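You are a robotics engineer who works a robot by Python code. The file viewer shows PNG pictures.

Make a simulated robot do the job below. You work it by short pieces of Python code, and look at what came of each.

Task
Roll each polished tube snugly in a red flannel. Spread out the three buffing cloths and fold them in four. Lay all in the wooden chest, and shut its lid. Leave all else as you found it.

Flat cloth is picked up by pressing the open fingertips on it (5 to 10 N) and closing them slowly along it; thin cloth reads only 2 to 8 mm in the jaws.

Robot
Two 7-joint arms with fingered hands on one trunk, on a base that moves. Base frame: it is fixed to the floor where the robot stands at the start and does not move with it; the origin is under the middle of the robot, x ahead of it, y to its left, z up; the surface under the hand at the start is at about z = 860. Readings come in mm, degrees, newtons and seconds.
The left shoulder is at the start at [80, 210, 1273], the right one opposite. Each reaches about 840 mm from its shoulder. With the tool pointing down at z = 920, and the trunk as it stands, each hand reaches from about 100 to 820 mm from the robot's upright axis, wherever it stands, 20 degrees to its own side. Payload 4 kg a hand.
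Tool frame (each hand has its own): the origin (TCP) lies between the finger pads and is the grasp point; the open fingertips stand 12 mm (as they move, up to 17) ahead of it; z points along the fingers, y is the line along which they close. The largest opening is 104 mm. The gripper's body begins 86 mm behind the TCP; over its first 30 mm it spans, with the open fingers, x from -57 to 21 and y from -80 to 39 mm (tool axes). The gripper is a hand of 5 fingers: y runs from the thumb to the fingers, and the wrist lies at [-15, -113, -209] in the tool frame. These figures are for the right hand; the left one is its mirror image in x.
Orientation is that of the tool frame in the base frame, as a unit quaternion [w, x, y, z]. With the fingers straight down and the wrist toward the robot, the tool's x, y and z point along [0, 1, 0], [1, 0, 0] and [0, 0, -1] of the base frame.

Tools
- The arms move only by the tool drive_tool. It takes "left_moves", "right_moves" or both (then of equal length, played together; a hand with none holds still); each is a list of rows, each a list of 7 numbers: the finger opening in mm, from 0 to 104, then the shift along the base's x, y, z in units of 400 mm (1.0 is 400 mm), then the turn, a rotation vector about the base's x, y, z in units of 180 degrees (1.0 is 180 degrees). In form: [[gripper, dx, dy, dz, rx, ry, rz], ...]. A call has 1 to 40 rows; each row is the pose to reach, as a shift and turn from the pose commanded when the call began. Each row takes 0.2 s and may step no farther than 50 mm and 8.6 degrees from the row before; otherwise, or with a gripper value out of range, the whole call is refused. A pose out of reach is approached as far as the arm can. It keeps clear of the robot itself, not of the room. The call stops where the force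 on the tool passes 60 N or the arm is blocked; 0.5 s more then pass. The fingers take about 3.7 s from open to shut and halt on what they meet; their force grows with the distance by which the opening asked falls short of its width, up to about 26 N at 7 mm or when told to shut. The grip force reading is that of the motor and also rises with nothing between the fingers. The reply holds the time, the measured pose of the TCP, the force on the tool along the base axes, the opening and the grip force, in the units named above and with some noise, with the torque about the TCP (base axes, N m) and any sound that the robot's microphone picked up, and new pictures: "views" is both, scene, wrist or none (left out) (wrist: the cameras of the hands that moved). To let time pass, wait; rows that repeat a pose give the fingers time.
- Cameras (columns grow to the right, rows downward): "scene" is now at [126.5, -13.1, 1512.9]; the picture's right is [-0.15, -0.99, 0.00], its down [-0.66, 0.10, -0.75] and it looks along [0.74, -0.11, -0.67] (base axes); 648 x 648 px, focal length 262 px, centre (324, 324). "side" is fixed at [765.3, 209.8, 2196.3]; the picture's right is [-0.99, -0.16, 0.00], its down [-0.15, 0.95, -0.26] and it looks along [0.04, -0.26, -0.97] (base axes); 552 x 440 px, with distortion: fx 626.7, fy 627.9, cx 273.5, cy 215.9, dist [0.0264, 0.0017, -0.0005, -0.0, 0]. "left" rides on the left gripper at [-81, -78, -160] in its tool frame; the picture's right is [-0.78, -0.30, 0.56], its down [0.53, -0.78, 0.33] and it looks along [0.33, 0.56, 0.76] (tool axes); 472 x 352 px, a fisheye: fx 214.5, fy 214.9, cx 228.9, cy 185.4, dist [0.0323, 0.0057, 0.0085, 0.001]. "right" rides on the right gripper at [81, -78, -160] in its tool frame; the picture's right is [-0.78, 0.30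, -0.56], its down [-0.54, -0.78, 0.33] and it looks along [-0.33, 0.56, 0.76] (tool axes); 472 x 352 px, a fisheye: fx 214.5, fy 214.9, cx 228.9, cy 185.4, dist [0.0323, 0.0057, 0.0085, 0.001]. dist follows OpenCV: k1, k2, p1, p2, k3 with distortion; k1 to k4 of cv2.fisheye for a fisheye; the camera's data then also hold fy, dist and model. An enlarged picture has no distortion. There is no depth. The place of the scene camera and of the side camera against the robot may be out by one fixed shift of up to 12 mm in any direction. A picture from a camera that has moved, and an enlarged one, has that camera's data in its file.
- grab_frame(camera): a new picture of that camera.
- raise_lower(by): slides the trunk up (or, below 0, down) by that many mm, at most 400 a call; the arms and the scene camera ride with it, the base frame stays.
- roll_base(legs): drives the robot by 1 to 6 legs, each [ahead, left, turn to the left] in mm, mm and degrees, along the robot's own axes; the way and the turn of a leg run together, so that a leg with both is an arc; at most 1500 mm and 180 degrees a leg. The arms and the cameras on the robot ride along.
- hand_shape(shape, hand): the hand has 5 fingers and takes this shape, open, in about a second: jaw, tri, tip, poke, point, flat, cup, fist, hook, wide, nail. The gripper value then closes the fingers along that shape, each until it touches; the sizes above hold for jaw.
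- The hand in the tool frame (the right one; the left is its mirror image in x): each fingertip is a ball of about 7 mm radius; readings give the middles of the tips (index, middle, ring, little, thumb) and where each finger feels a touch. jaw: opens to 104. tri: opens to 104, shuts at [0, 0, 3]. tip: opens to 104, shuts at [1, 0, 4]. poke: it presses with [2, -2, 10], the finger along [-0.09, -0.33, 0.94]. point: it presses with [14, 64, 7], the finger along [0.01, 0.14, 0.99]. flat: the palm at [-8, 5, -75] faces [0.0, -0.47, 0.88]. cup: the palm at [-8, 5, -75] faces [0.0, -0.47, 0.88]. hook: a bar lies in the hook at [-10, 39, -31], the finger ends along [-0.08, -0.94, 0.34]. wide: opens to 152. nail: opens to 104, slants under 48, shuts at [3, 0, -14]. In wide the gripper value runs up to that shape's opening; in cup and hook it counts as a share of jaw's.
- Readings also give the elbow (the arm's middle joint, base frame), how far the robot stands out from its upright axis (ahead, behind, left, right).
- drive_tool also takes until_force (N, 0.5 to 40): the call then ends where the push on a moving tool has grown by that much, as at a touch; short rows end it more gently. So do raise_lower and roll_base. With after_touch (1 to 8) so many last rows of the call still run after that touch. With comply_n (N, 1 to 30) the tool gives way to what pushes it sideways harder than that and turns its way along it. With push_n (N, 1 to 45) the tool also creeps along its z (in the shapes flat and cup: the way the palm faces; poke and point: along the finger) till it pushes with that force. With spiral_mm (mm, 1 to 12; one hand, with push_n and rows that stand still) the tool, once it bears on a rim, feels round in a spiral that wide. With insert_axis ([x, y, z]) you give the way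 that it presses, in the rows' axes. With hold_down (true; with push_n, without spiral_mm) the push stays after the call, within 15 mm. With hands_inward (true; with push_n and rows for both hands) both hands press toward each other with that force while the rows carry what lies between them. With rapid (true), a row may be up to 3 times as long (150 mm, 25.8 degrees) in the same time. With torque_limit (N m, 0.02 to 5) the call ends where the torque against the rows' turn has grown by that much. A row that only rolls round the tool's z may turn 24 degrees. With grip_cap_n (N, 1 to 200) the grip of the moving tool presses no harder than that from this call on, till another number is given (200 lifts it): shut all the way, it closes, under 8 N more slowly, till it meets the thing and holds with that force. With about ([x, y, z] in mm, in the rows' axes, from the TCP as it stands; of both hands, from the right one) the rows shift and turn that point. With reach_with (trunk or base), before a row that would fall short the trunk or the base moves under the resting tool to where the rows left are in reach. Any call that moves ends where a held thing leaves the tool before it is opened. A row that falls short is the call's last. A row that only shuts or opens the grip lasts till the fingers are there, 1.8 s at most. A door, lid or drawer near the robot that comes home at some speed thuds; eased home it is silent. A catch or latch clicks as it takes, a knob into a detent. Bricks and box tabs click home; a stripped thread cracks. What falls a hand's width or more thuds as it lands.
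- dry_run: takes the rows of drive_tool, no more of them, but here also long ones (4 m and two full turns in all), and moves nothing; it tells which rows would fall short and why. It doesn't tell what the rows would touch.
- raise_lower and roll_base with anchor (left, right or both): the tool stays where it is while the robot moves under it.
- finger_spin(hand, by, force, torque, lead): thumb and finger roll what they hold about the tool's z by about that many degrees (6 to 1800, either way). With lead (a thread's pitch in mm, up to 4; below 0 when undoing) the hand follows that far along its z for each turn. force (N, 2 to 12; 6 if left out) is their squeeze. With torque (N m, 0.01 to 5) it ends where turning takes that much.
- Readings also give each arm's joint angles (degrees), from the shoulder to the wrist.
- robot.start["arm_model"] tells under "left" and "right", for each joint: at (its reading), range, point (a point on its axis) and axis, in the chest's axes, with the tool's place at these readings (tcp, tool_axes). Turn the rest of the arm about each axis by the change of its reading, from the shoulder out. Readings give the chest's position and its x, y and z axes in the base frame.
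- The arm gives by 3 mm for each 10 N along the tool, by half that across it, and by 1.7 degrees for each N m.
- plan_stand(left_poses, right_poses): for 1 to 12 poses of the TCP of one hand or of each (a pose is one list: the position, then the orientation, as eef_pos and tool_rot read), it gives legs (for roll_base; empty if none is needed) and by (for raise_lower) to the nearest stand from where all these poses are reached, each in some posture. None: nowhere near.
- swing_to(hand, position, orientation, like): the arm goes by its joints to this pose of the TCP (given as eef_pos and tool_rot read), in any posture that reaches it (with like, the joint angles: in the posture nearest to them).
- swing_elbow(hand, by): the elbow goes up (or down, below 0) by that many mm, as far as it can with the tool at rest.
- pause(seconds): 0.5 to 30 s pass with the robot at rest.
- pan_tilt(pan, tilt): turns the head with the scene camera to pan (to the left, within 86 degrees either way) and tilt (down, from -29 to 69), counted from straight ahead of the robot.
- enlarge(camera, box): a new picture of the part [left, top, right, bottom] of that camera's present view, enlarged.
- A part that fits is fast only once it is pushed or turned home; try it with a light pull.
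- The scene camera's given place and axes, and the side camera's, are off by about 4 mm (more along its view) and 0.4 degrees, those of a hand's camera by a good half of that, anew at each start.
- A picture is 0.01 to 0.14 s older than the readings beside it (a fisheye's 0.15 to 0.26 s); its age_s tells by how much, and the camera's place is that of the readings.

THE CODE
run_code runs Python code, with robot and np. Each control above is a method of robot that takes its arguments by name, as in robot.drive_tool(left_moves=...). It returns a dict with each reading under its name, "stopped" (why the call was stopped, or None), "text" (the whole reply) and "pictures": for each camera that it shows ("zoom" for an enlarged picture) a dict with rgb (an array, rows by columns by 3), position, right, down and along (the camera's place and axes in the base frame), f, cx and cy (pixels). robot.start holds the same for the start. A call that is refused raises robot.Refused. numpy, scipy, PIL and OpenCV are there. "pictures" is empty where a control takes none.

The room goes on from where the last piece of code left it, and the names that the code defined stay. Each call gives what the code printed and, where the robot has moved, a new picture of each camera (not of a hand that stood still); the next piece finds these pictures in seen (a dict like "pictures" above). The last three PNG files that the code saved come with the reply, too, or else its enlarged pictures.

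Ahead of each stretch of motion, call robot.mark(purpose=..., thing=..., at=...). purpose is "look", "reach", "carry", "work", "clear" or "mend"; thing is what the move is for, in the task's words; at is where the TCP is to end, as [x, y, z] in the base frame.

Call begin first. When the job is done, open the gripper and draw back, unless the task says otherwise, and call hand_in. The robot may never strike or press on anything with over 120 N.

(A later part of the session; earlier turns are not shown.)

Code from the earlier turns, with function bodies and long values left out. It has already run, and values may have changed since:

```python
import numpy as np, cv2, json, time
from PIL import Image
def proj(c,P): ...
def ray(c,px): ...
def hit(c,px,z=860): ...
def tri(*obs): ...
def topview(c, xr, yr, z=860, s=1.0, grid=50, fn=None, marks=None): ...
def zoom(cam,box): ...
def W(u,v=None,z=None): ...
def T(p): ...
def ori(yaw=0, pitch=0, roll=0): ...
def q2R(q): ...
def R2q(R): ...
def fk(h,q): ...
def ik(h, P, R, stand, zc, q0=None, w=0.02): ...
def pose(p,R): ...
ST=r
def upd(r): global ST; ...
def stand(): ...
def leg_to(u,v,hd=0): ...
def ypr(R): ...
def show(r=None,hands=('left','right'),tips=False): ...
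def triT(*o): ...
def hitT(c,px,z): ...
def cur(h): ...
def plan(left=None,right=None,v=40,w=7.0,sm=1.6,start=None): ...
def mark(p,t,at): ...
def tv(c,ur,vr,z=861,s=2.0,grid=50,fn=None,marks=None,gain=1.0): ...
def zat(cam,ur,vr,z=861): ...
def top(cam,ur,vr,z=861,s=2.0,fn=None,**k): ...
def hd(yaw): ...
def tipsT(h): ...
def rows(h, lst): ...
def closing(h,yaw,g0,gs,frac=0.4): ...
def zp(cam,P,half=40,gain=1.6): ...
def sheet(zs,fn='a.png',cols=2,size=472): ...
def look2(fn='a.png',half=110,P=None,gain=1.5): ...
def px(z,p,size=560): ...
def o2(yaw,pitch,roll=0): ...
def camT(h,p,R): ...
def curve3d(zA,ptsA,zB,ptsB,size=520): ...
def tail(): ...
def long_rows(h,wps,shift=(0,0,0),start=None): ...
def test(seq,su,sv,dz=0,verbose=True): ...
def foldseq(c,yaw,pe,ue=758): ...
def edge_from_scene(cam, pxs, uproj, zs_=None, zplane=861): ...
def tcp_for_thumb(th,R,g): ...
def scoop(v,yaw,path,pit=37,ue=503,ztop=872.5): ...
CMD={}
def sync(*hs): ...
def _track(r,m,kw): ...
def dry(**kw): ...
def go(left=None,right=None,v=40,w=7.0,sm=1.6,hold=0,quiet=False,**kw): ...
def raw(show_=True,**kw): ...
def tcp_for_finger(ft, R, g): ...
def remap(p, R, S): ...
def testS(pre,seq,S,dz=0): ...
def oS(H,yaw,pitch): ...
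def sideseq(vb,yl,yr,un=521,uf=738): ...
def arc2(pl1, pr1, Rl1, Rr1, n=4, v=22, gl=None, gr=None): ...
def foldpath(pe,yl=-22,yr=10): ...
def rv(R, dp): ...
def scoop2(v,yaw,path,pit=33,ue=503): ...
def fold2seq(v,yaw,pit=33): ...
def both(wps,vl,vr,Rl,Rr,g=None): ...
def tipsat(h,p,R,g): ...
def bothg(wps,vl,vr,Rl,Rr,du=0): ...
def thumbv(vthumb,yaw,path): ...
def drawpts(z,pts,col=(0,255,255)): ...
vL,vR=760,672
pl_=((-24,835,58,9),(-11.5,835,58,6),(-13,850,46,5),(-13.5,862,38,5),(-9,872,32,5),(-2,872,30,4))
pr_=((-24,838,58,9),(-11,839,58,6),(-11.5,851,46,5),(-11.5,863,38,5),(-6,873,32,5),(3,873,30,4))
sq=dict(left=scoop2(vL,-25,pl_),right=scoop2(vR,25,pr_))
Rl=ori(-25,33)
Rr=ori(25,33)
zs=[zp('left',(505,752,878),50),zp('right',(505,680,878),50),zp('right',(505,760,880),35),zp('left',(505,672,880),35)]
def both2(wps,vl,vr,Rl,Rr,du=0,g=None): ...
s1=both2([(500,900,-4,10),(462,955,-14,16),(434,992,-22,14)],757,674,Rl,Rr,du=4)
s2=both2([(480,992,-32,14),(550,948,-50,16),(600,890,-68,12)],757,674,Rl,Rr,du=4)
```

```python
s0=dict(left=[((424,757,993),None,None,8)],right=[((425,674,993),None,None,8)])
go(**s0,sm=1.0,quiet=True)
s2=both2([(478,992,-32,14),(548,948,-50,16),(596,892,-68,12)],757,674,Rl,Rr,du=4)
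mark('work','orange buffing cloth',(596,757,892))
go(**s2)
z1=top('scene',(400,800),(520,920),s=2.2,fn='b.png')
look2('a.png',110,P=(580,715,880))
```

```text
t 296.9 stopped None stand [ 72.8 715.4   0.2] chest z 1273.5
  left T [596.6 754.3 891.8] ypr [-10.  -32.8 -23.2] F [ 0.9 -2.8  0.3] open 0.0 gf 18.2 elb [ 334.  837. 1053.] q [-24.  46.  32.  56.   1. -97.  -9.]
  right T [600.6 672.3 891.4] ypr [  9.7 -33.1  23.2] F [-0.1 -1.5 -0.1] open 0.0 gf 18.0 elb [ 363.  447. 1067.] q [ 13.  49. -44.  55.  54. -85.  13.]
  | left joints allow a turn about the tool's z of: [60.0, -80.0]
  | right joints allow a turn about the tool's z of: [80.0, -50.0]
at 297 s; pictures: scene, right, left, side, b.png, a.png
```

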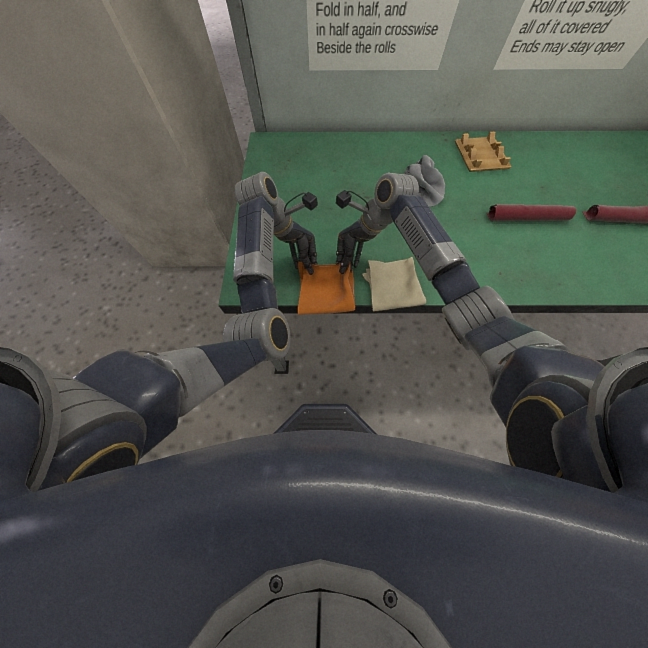

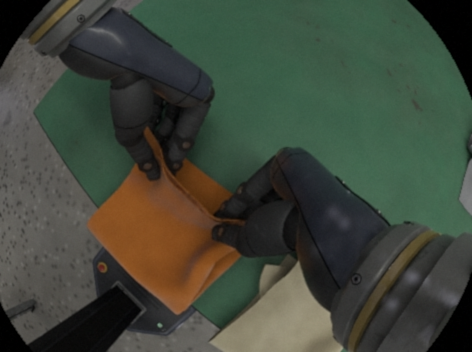

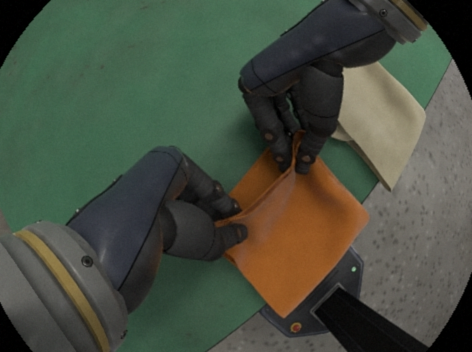

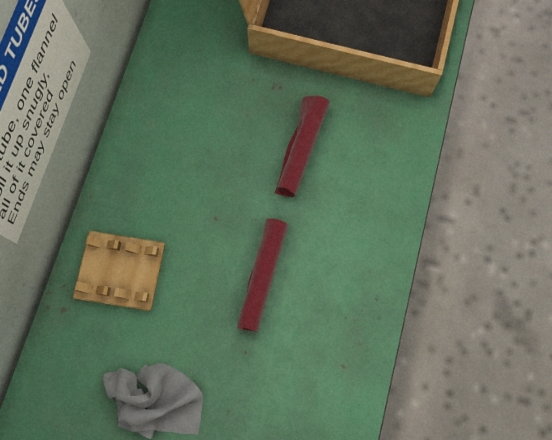

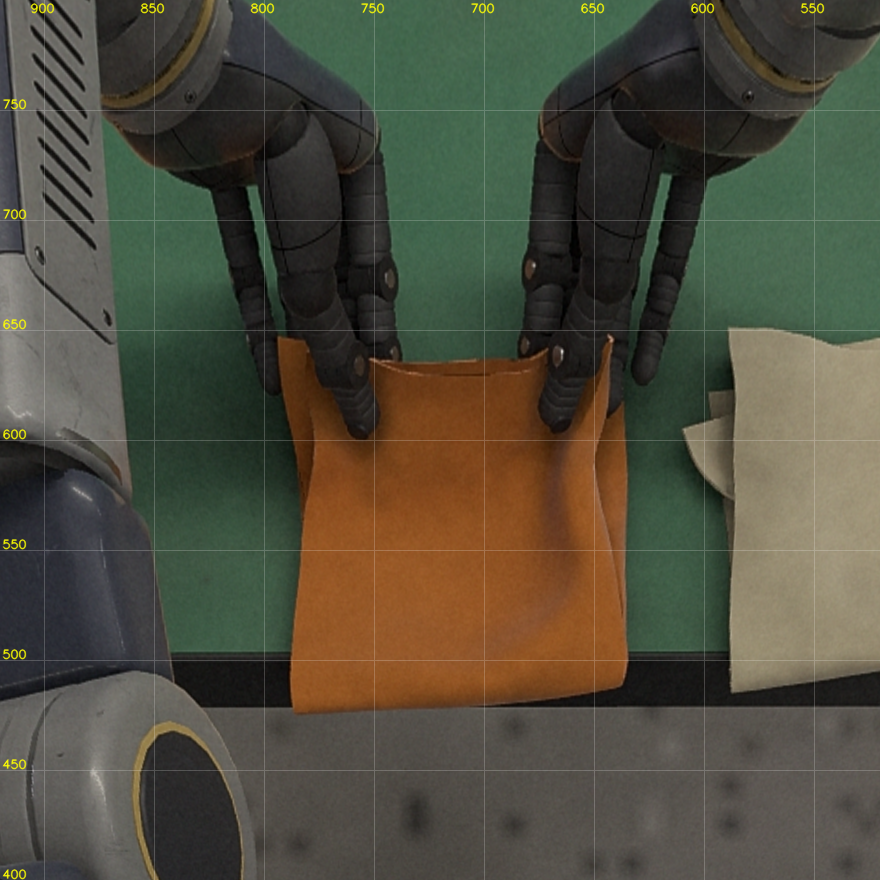

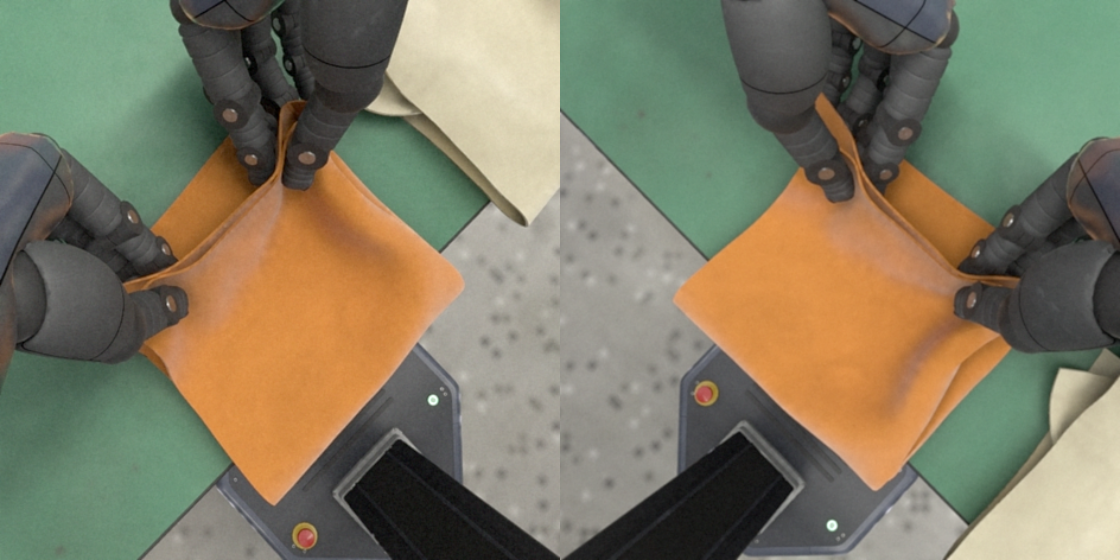

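```python
mark('clear','orange buffing cloth',(660,756,950))
seq=bothg([(598,887,-68,0,5),(605,890,-66,18,4),(608,890,-65,20,3),(632,889,-58,22,8),(658,896,-50,24,12),(670,960,-30,30,20)],756,670,Rl,Rr,du=4)
go(**seq,sm=1.2)
look2('a.png',120,P=(560,715,865))
z1=top('scene',(440,800),(420,860),s=2.2,fn='b.png')
```

```text
t 300.5 stopped None stand [ 72.8 715.4   0.2] chest z 1274.3
  left T [670.4 753.9 959.8] ypr [-21.8   5.5 -12.1] F [ 0.1 -0.7  0.1] open 29.8 gf 0.1 elb [ 293.  835. 1025.] q [-30.  37.  31.  79.   6. -76. -18.]
  right T [675.1 667.8 959.8] ypr [22.1  5.5 12.2] F [-1.9  0.1 -1.3] open 30.0 gf 0.0 elb [ 328.  423. 1045.] q [ 22.  43. -48.  79.  37. -64.  11.]
  | left joints allow a turn about the tool's z of: [90.0, -130.0]
  | right joints allow a turn about the tool's z of: [130.0, -90.0]
at 300 s; pictures: scene, right, left, side, a.png, b.png
```

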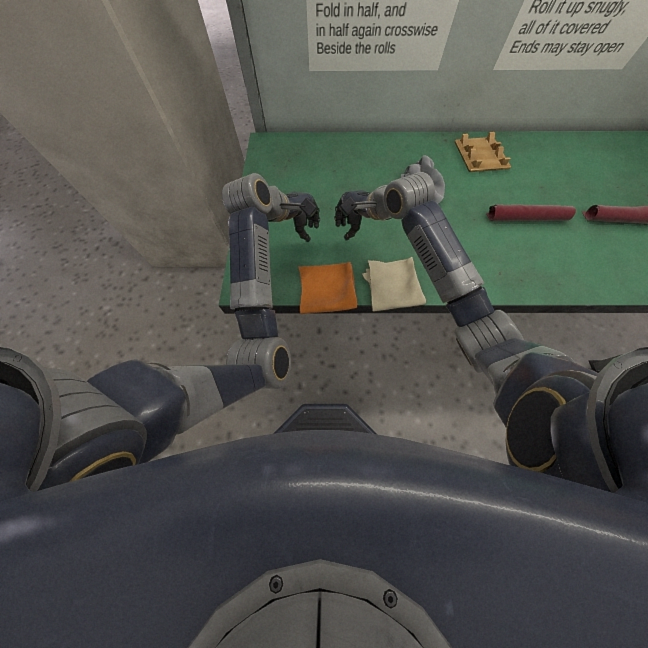

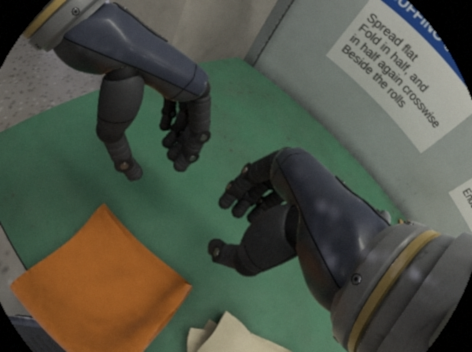

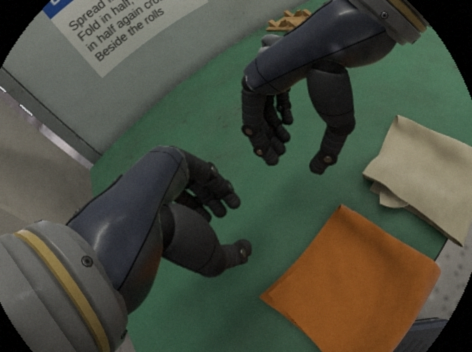

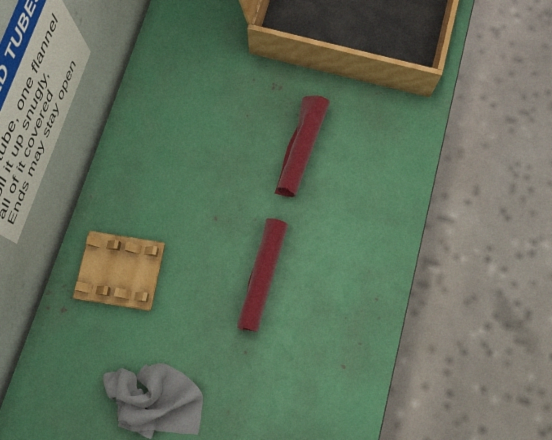

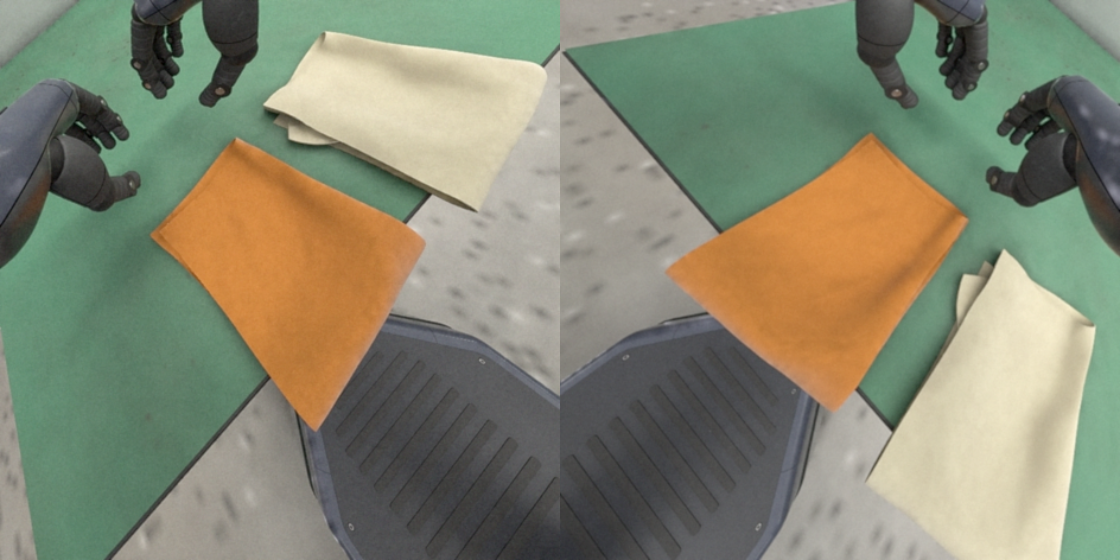

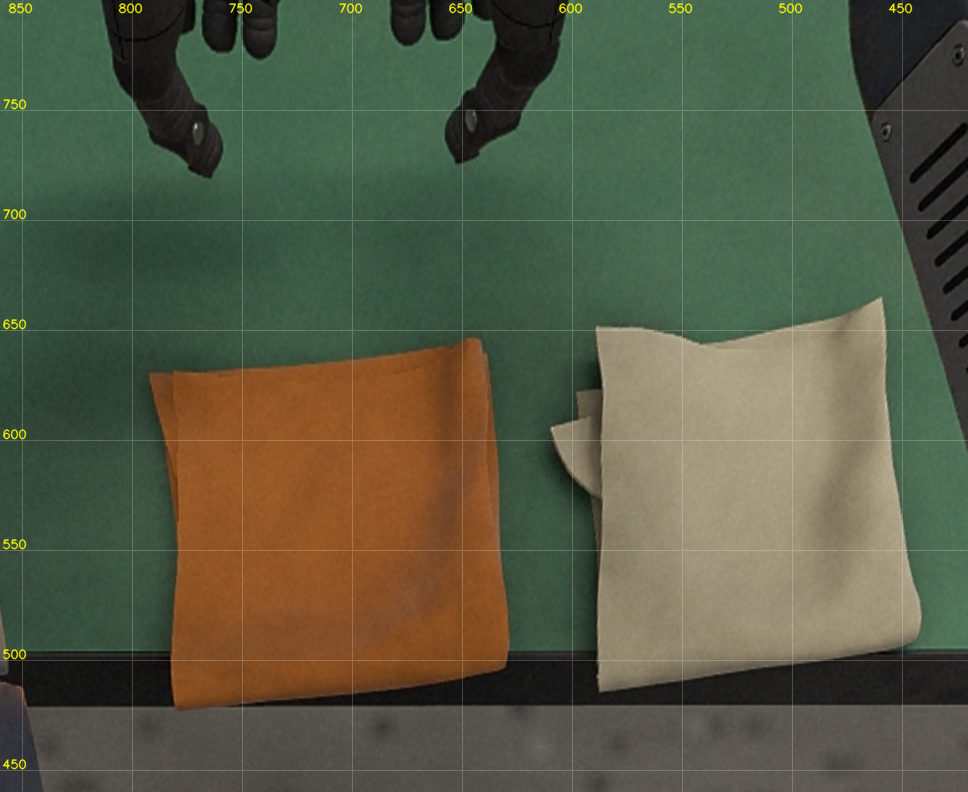

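```python
A=zp('side',(980,380,880),62,1.5); 
Image.fromarray(cv2.resize(A['img'],(900,900))).save('a.png')
top('side',(800,1160),(220,500),z=875,s=3.0,fn='b.png',gain=1.5)
```

```text
at 300 s; pictures: a.png, b.png
```

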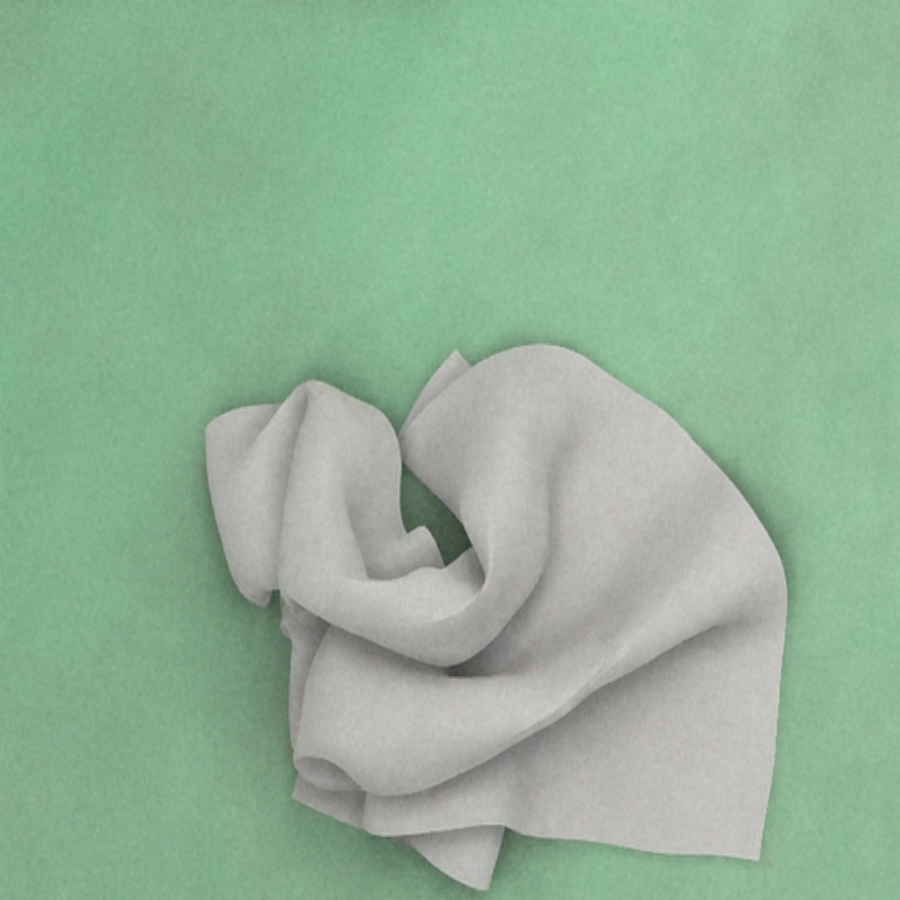

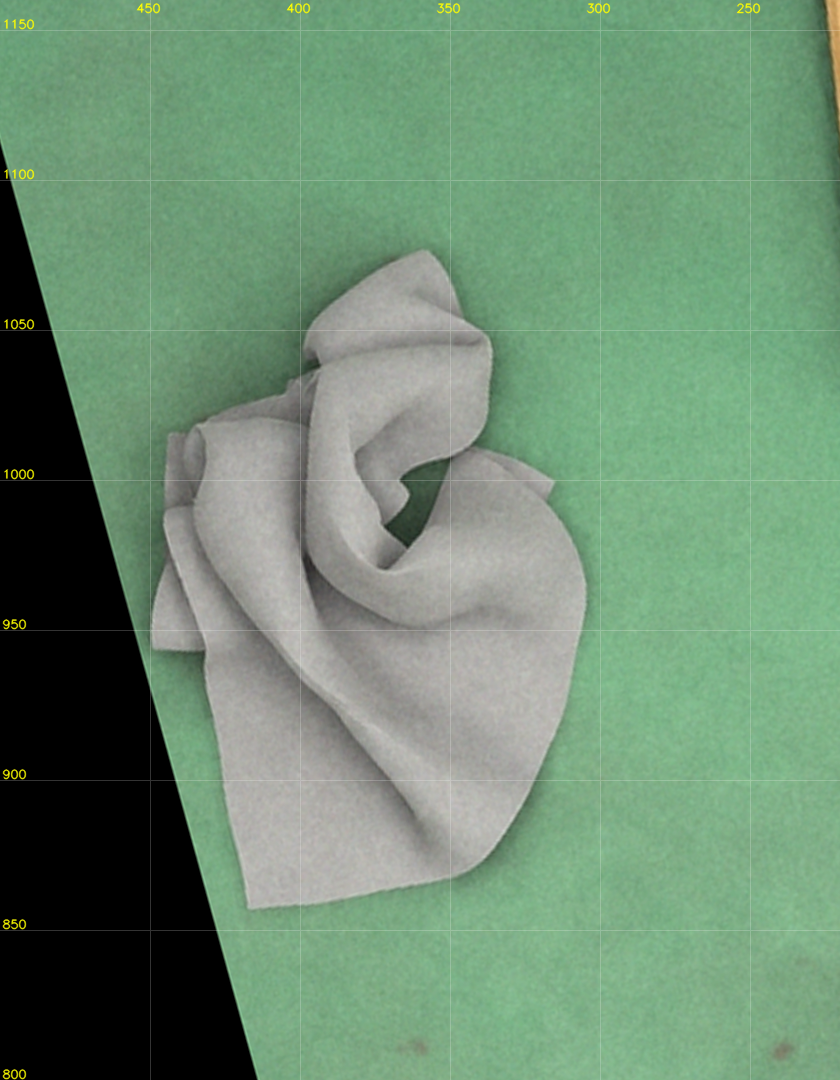

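```python
mark('reach','grey buffing cloth',(790,303,960))
r=upd(robot.roll_base(legs=[leg_to(190,265,0)])); sync(); show()
zs=[zp('left',(950,370,880),60),zp('right',(950,370,880),60)]; sheet(zs,'a.png',size=600)
```

```text
t 303.7 stopped None stand [188.9 272.   -0.1] chest z 1274.3
  left T [785.6 302.6 959.6] ypr [-22.1   5.3 -12. ] F [-0.1 -0.7 -0.2] open 29.8 gf 0.0 elb [ 408.  386. 1025.] q [-30.  37.  31.  79.   6. -76. -18.]
  right T [789.9 216.8 959.5] ypr [21.9  5.4 12.3] F [-0.7 -1.3  0.1] open 30.0 gf 0.0 elb [ 442.  -27. 1045.] q [ 22.  43. -48.  79.  37. -64.  10.]
at 304 s; pictures: scene, right, left, side, a.png
```

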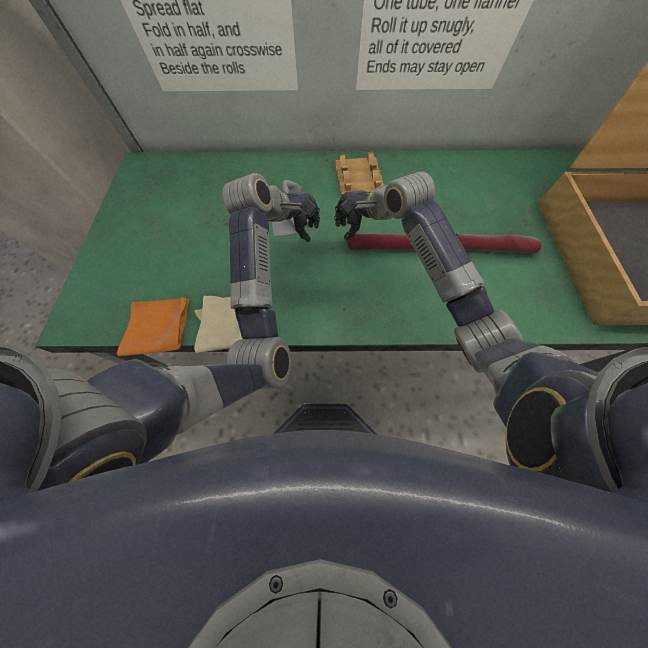

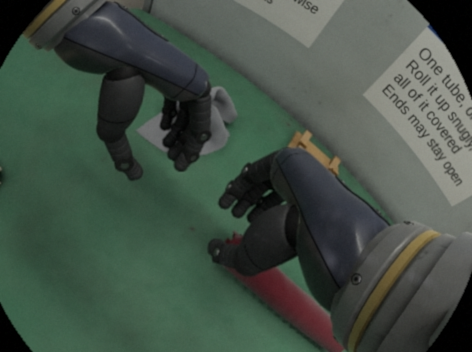

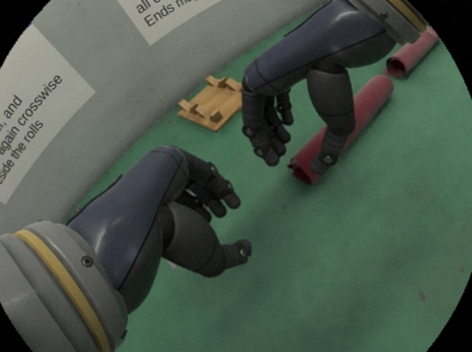

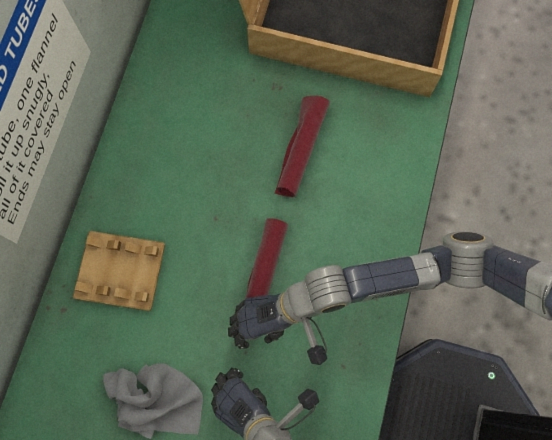

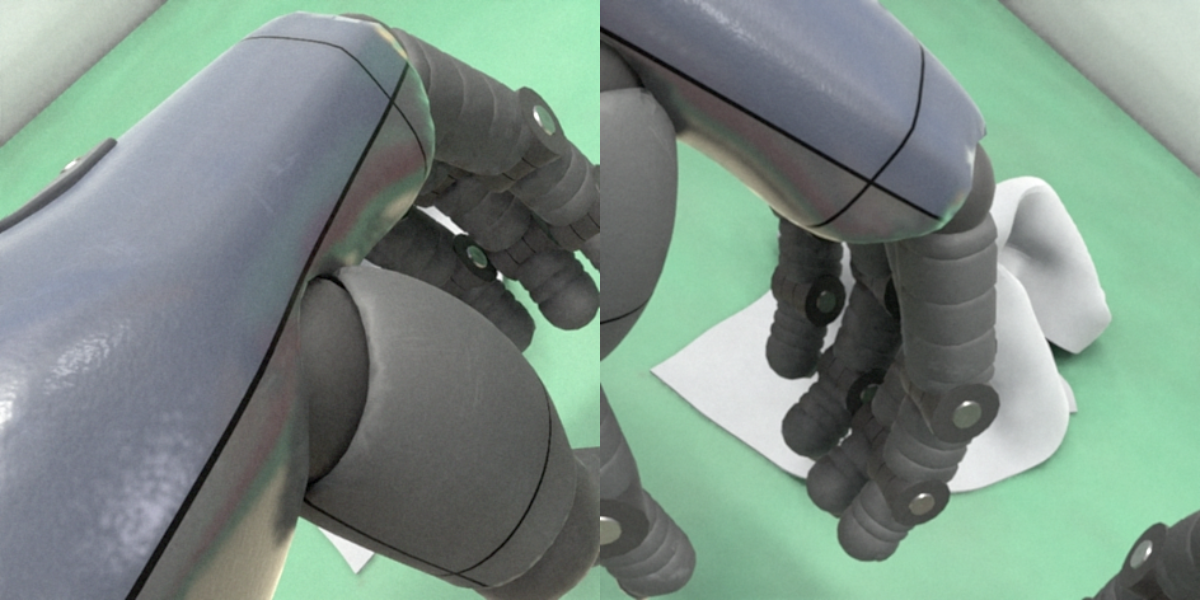

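```python
A3,e=triT(px(zs[0],(357,573),600),px(zs[1],(50.5,371),600)); print(A3,e,hitT(*px(zs[0],(357,573),600),862),hitT(*px(zs[1],(50.5,371),600),862))
RA=ori(0,-8)
pA_=tcp_for_finger((893,394,866),RA,40); print(pA_,tipsat('left',pA_,RA,40).tolist())
sq=dict(left=[(pA_+[-8,-10,50],RA,40,30),(pA_+[0,0,12],RA,40,18),(pA_,RA,40,6)],
        right=[((735,150,975),ori(20,8),40,30),(None,None,None),(None,None,None)])
dry(**sq)
```

```text
[863.3 423.3 856.7] [0.4 0.4] [860.2 420.9 862. ] [859.4 419.2 862. ]
[866.79161993 394.         873.52069239] [[893.0, 388.0, 866.0], [893.0, 405.0, 866.0], [895.0, 421.0, 870.0], [897.0, 436.0, 884.0], [839.0, 394.0, 875.0]]
10 rows: every row is in reach
at 304 s; pictures: scene, side
```

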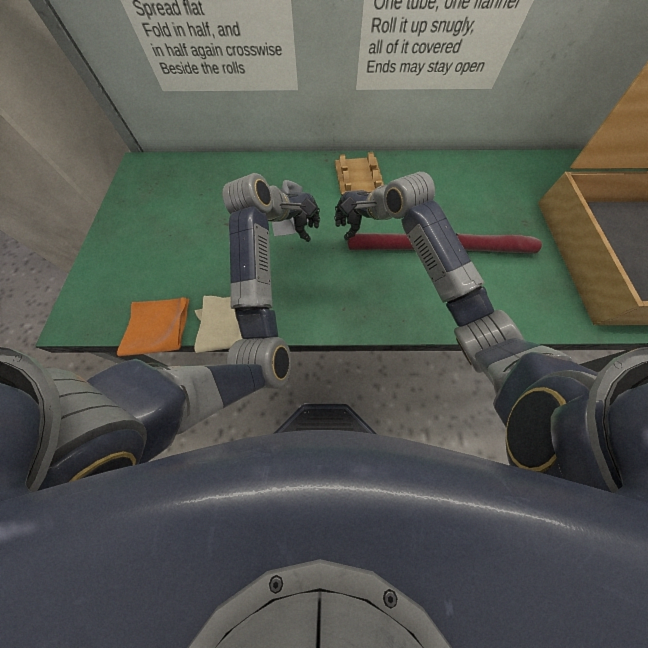

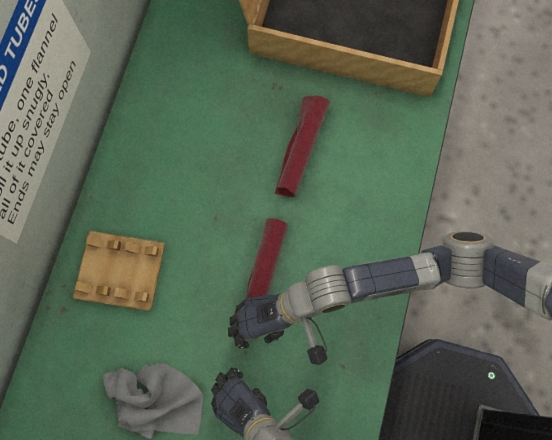

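```python
pA_=tcp_for_finger((895,395,865.5),RA,40)
sq=dict(left=[(pA_+[-8,-10,50],RA,40,30),(pA_+[0,0,12],RA,40,18),(pA_,RA,40,6)],
        right=[((735,150,975),ori(20,8),40,30),(None,None,None),(None,None,None)])
mark('reach','grey buffing cloth',pA_)
go(**sq); print(tipsT('left'))
zs=[zp('left',(900,390,870),70),zp('right',(950,370,880),50)]; sheet(zs,'a.png',size=600)
```

```text
t 305.9 stopped None stand [188.9 271.9  -0.1] chest z 1274.4
  left T [869.8 395.4 876.2] ypr [-0.1 -7.5 -0.2] F [ 0.6 -3.1  4.2] open 39.8 gf 0.0 elb [ 482.  405. 1077.] q [-17.  52.  26.  41. -20. -61.   0.]
  right T [733.8 150.5 975.3] ypr [20.2  8.2  0.1] F [-0.3 -0.5  0.9] open 40.0 gf 0.1 elb [ 379.  -40. 1013.] q [ 36.  32. -53. 100.  23. -72.   7.]
  | left joints allow a turn about the tool's z of: [50.0, -50.0]
  | right joints allow a turn about the tool's z of: [90.0, -180.0]
[[894.8 389.7 868.8]
 [896.1 406.7 868.8]
 [896.5 423.9 872.3]
 [900.6 437.4 884.3]
 [841.2 396.2 876.9]]
at 306 s; pictures: scene, right, left, side, a.png
```

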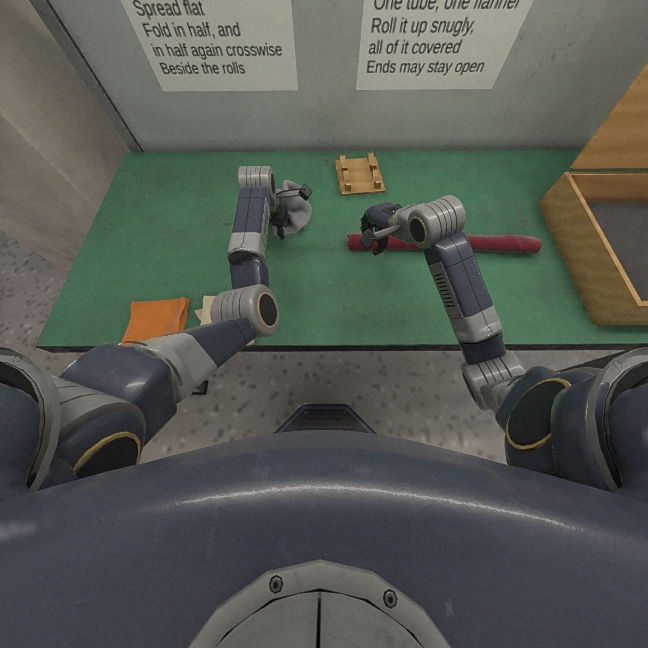

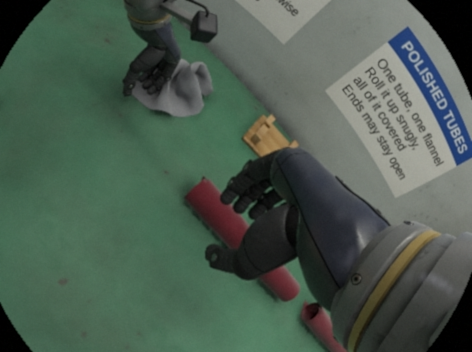

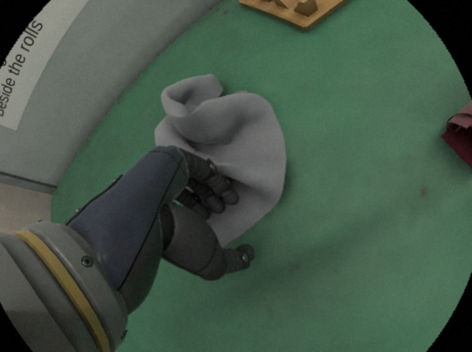

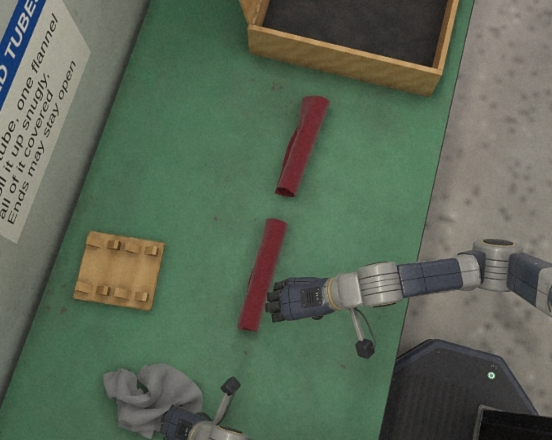

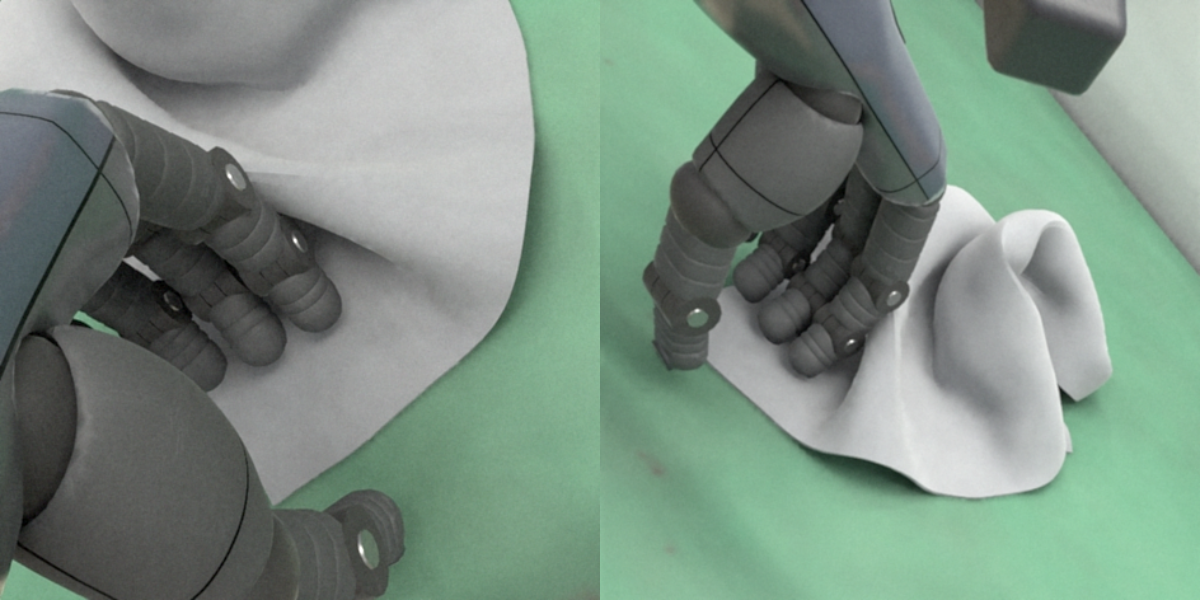

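```python
mark('work','grey buffing cloth',pA_+[-258,-25,0])
go(left=[(pA_+[-60,-8,0],RA,40,14),(pA_+[-258,-25,0],RA,40,20)]); print(tipsT('left'))
top('side',(560,1000),(200,500),z=870,s=2.4,fn='b.png',gain=1.5)
zs=[zp('left',(720,360,870),90),zp('right',(740,360,880),70)]; sheet(zs,'a.png',size=600)
```

```text
t 309.6 stopped None stand [188.9 271.9  -0.1] chest z 1274.3
  left T [612.2 370.3 876.3] ypr [-0.1 -7.3 -0.4] F [ 0.7 -0.8  3.4] open 39.9 gf 0.0 elb [264. 472. 974.] q [-44.   4.  25. 107. -10. -82.  17.]
  | left joints allow a turn about the tool's z of: [100.0, -180.0]
[[638.5 364.4 869.3]
 [638.6 381.5 869. ]
 [639.  398.7 872.4]
 [642.9 412.3 884.4]
 [583.6 371.1 876.8]]
at 310 s; pictures: scene, left, side, b.png, a.png
```

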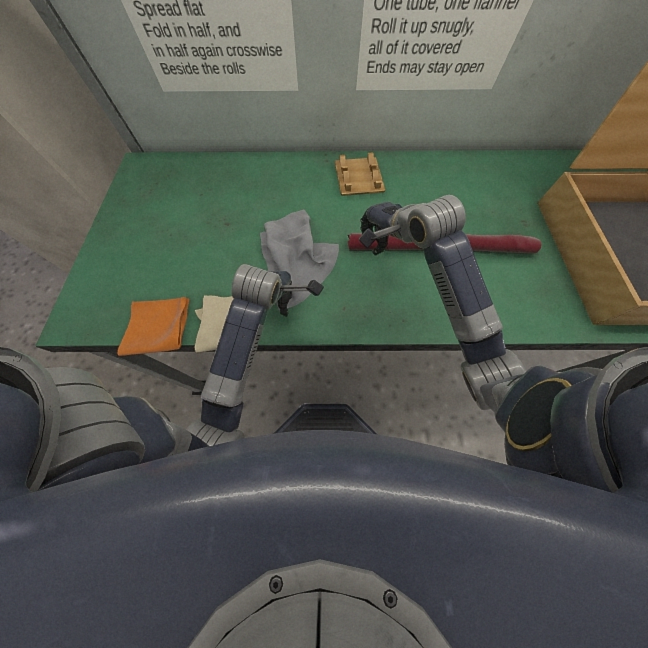

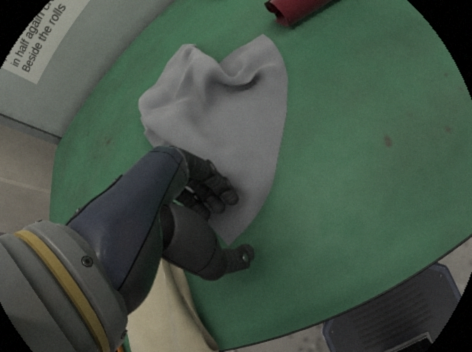

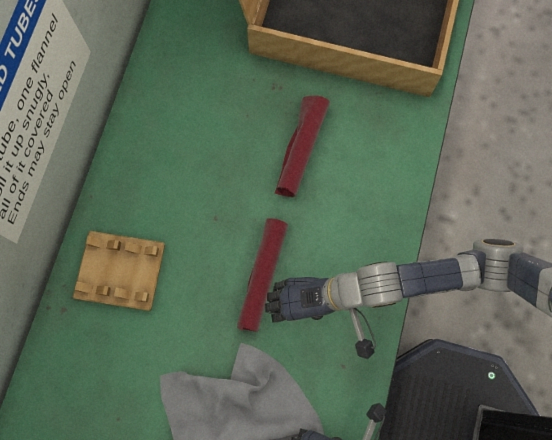

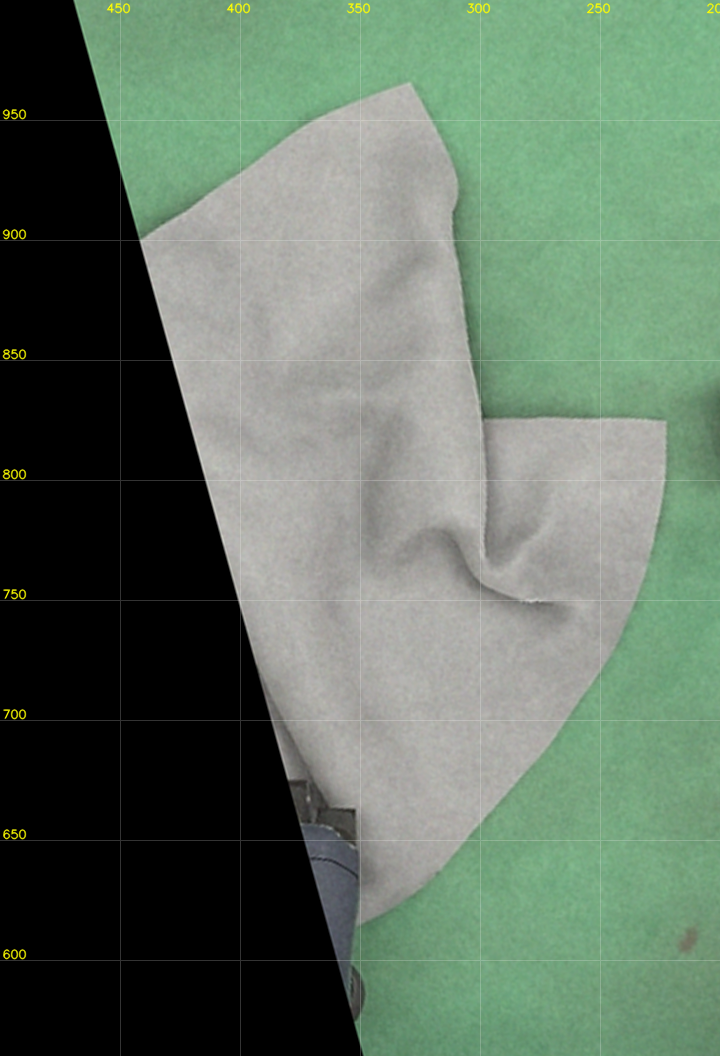

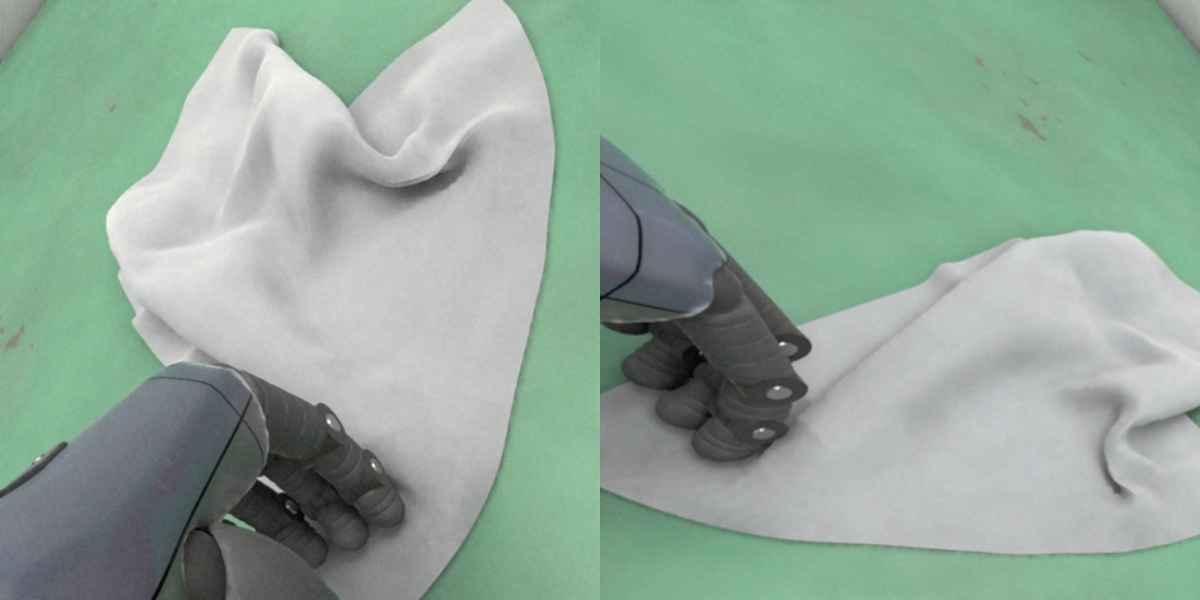

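```python
top('scene',(560,1020),(160,540),z=866,s=2.2,fn='b.png',gain=1.5)
RB=ori(70,-12); RBe=ori(0,-12)
def tcp_two(ft,R,g,h):
    # ft: midpoint of the index and middle fingertip centres
    t=np.array([[6,0,3.8],[-11,0,4]],float); t[:,1]=7+g/2
    if h=='left': t[:,0]*=-1
    return np.array(ft,float)-T(R.apply(t.mean(0)))
pB0=tcp_two((793,256,865.5),RB,24,'right'); print(pB0,tipsat('right',pB0,RB,24).tolist())
bp=[((735,228),50),((640,170),22),((560,150),6),((518,146),0)]
ap=[(638,373),(610,373),(550,373),(517,373)]
s0=dict(right=[(pB0+[-10,-20,70],RB,24,30),(pB0+[0,0,12],RB,24,18),(pB0,RB,24,6)])
s1=dict(right=[(tcp_two((*p,865.5),ori(y,-12),24,'right'),ori(y,-12),24,18) for p,y in bp],
        left=[(tcp_two((*p,865.5),RA,40,'left'),RA,40,18) for p in ap])
print(s1['left'][0][0],CMD['left'][0])
dry(right=s0['right']+s1['right'],left=[(None,None,None)]*3+s1['left'])
```

```text
[784.57171993 240.15300181 873.26509777] [[785.0, 259.0, 866.0], [801.0, 253.0, 865.0], [817.0, 249.0, 869.0], [832.0, 248.0, 882.0], [778.0, 221.0, 875.0]]
[611.80553724 370.5        873.11971919] [610.79161993 370.         873.02069239]
32 rows: every row is in reach
at 310 s; pictures: scene, side, b.png
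```

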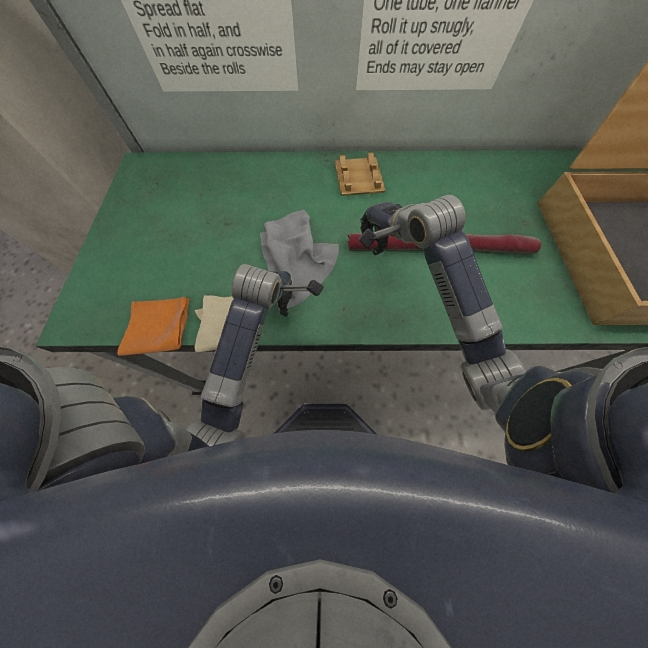

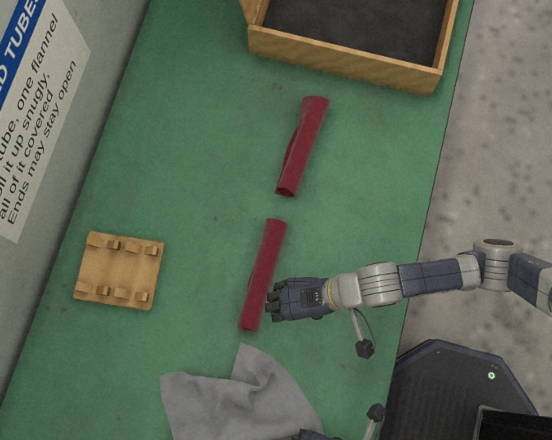

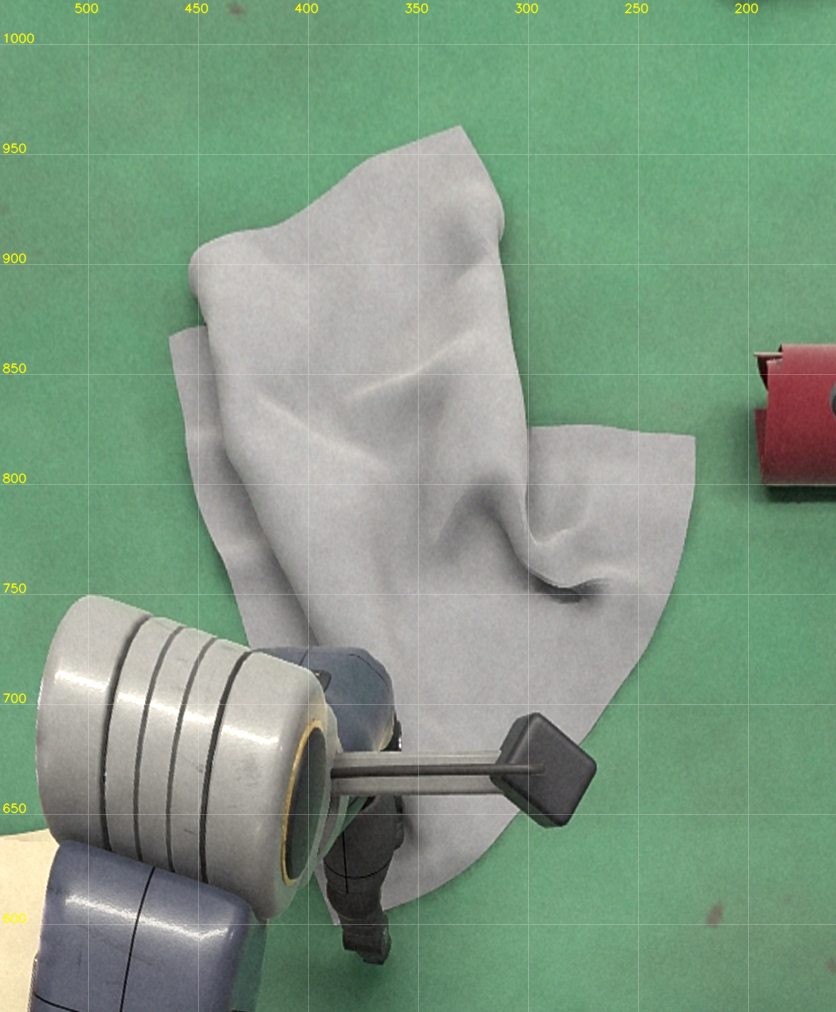

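```python
mark('reach','grey buffing cloth',pB0)
go(**s0); print(tipsT('right'))
if ST['stopped'] is None and ST['right_contact_force'][2]>1.0:
    s1=dict(right=[(tcp_two((*p,865.5),ori(y,-12),24,'right'),ori(y,-12),24,16) for p,y in bp[:3]],
        left=[(tcp_two((*p,865.5),RA,40,'left'),RA,40,16) for p in ap[:3]])
    mark('work','grey buffing cloth',s1['right'][-1][0])
    go(**s1); print(tipsT('left')[:2],tipsT('right')[:2])
top('scene',(460,920),(80,520),z=864,s=2.2,fn='b.png',gain=1.5)
top('side',(460,920),(80,520),z=864,s=2.0,fn='c.png',gain=1.5)
```

```text
t 313.0 stopped None stand [188.9 271.9  -0.1] chest z 1274.0
  right T [784.6 242.1 875.7] ypr [ 69.9 -11.4  -0.1] F [-1.5 -0.5  2.7] open 24.6 gf 0.0 elb [ 512.   22. 1103.] q [  5.  58. -52.  43.  60. -69. -46.]
  | right joints allow a turn about the tool's z of: [130.0, -20.0]
[[784.4 260.3 868.4]
 [801.8 255.  868.2]
 [817.6 250.6 871.3]
 [832.8 249.4 883.5]
 [777.6 223.2 876.4]]
t 316.9 stopped None stand [188.9 271.9  -0.1] chest z 1274.3
  left T [524.2 371.6 876.1] ypr [-0.1 -7.4 -0.5] F [ 0.4 -1.3  4.8] open 40.4 gf 0.1 elb [205. 542. 987.] q [-48. -14.  17. 121. -11. -82.  32.]
  right T [542.  152.9 876.2] ypr [  6.2 -11.8  -0.1] F [0.2 0.4 3.5] open 25.2 gf 0.1 elb [196. 131. 991.] q [ 55. -18. -63. 117. -14. -83.  -5.]
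  | left joints allow a turn about the tool's z of: [90.0, -50.0]
  | right joints allow a turn about the tool's z of: [120.0, -230.0]
[[550.5 365.7 869.1]
 [550.6 382.8 868.8]] [[558.8 160.5 867.6]
 [561.2 143.2 868.6]]
at 317 s; pictures: scene, right, left, side, b.png, c.png
```

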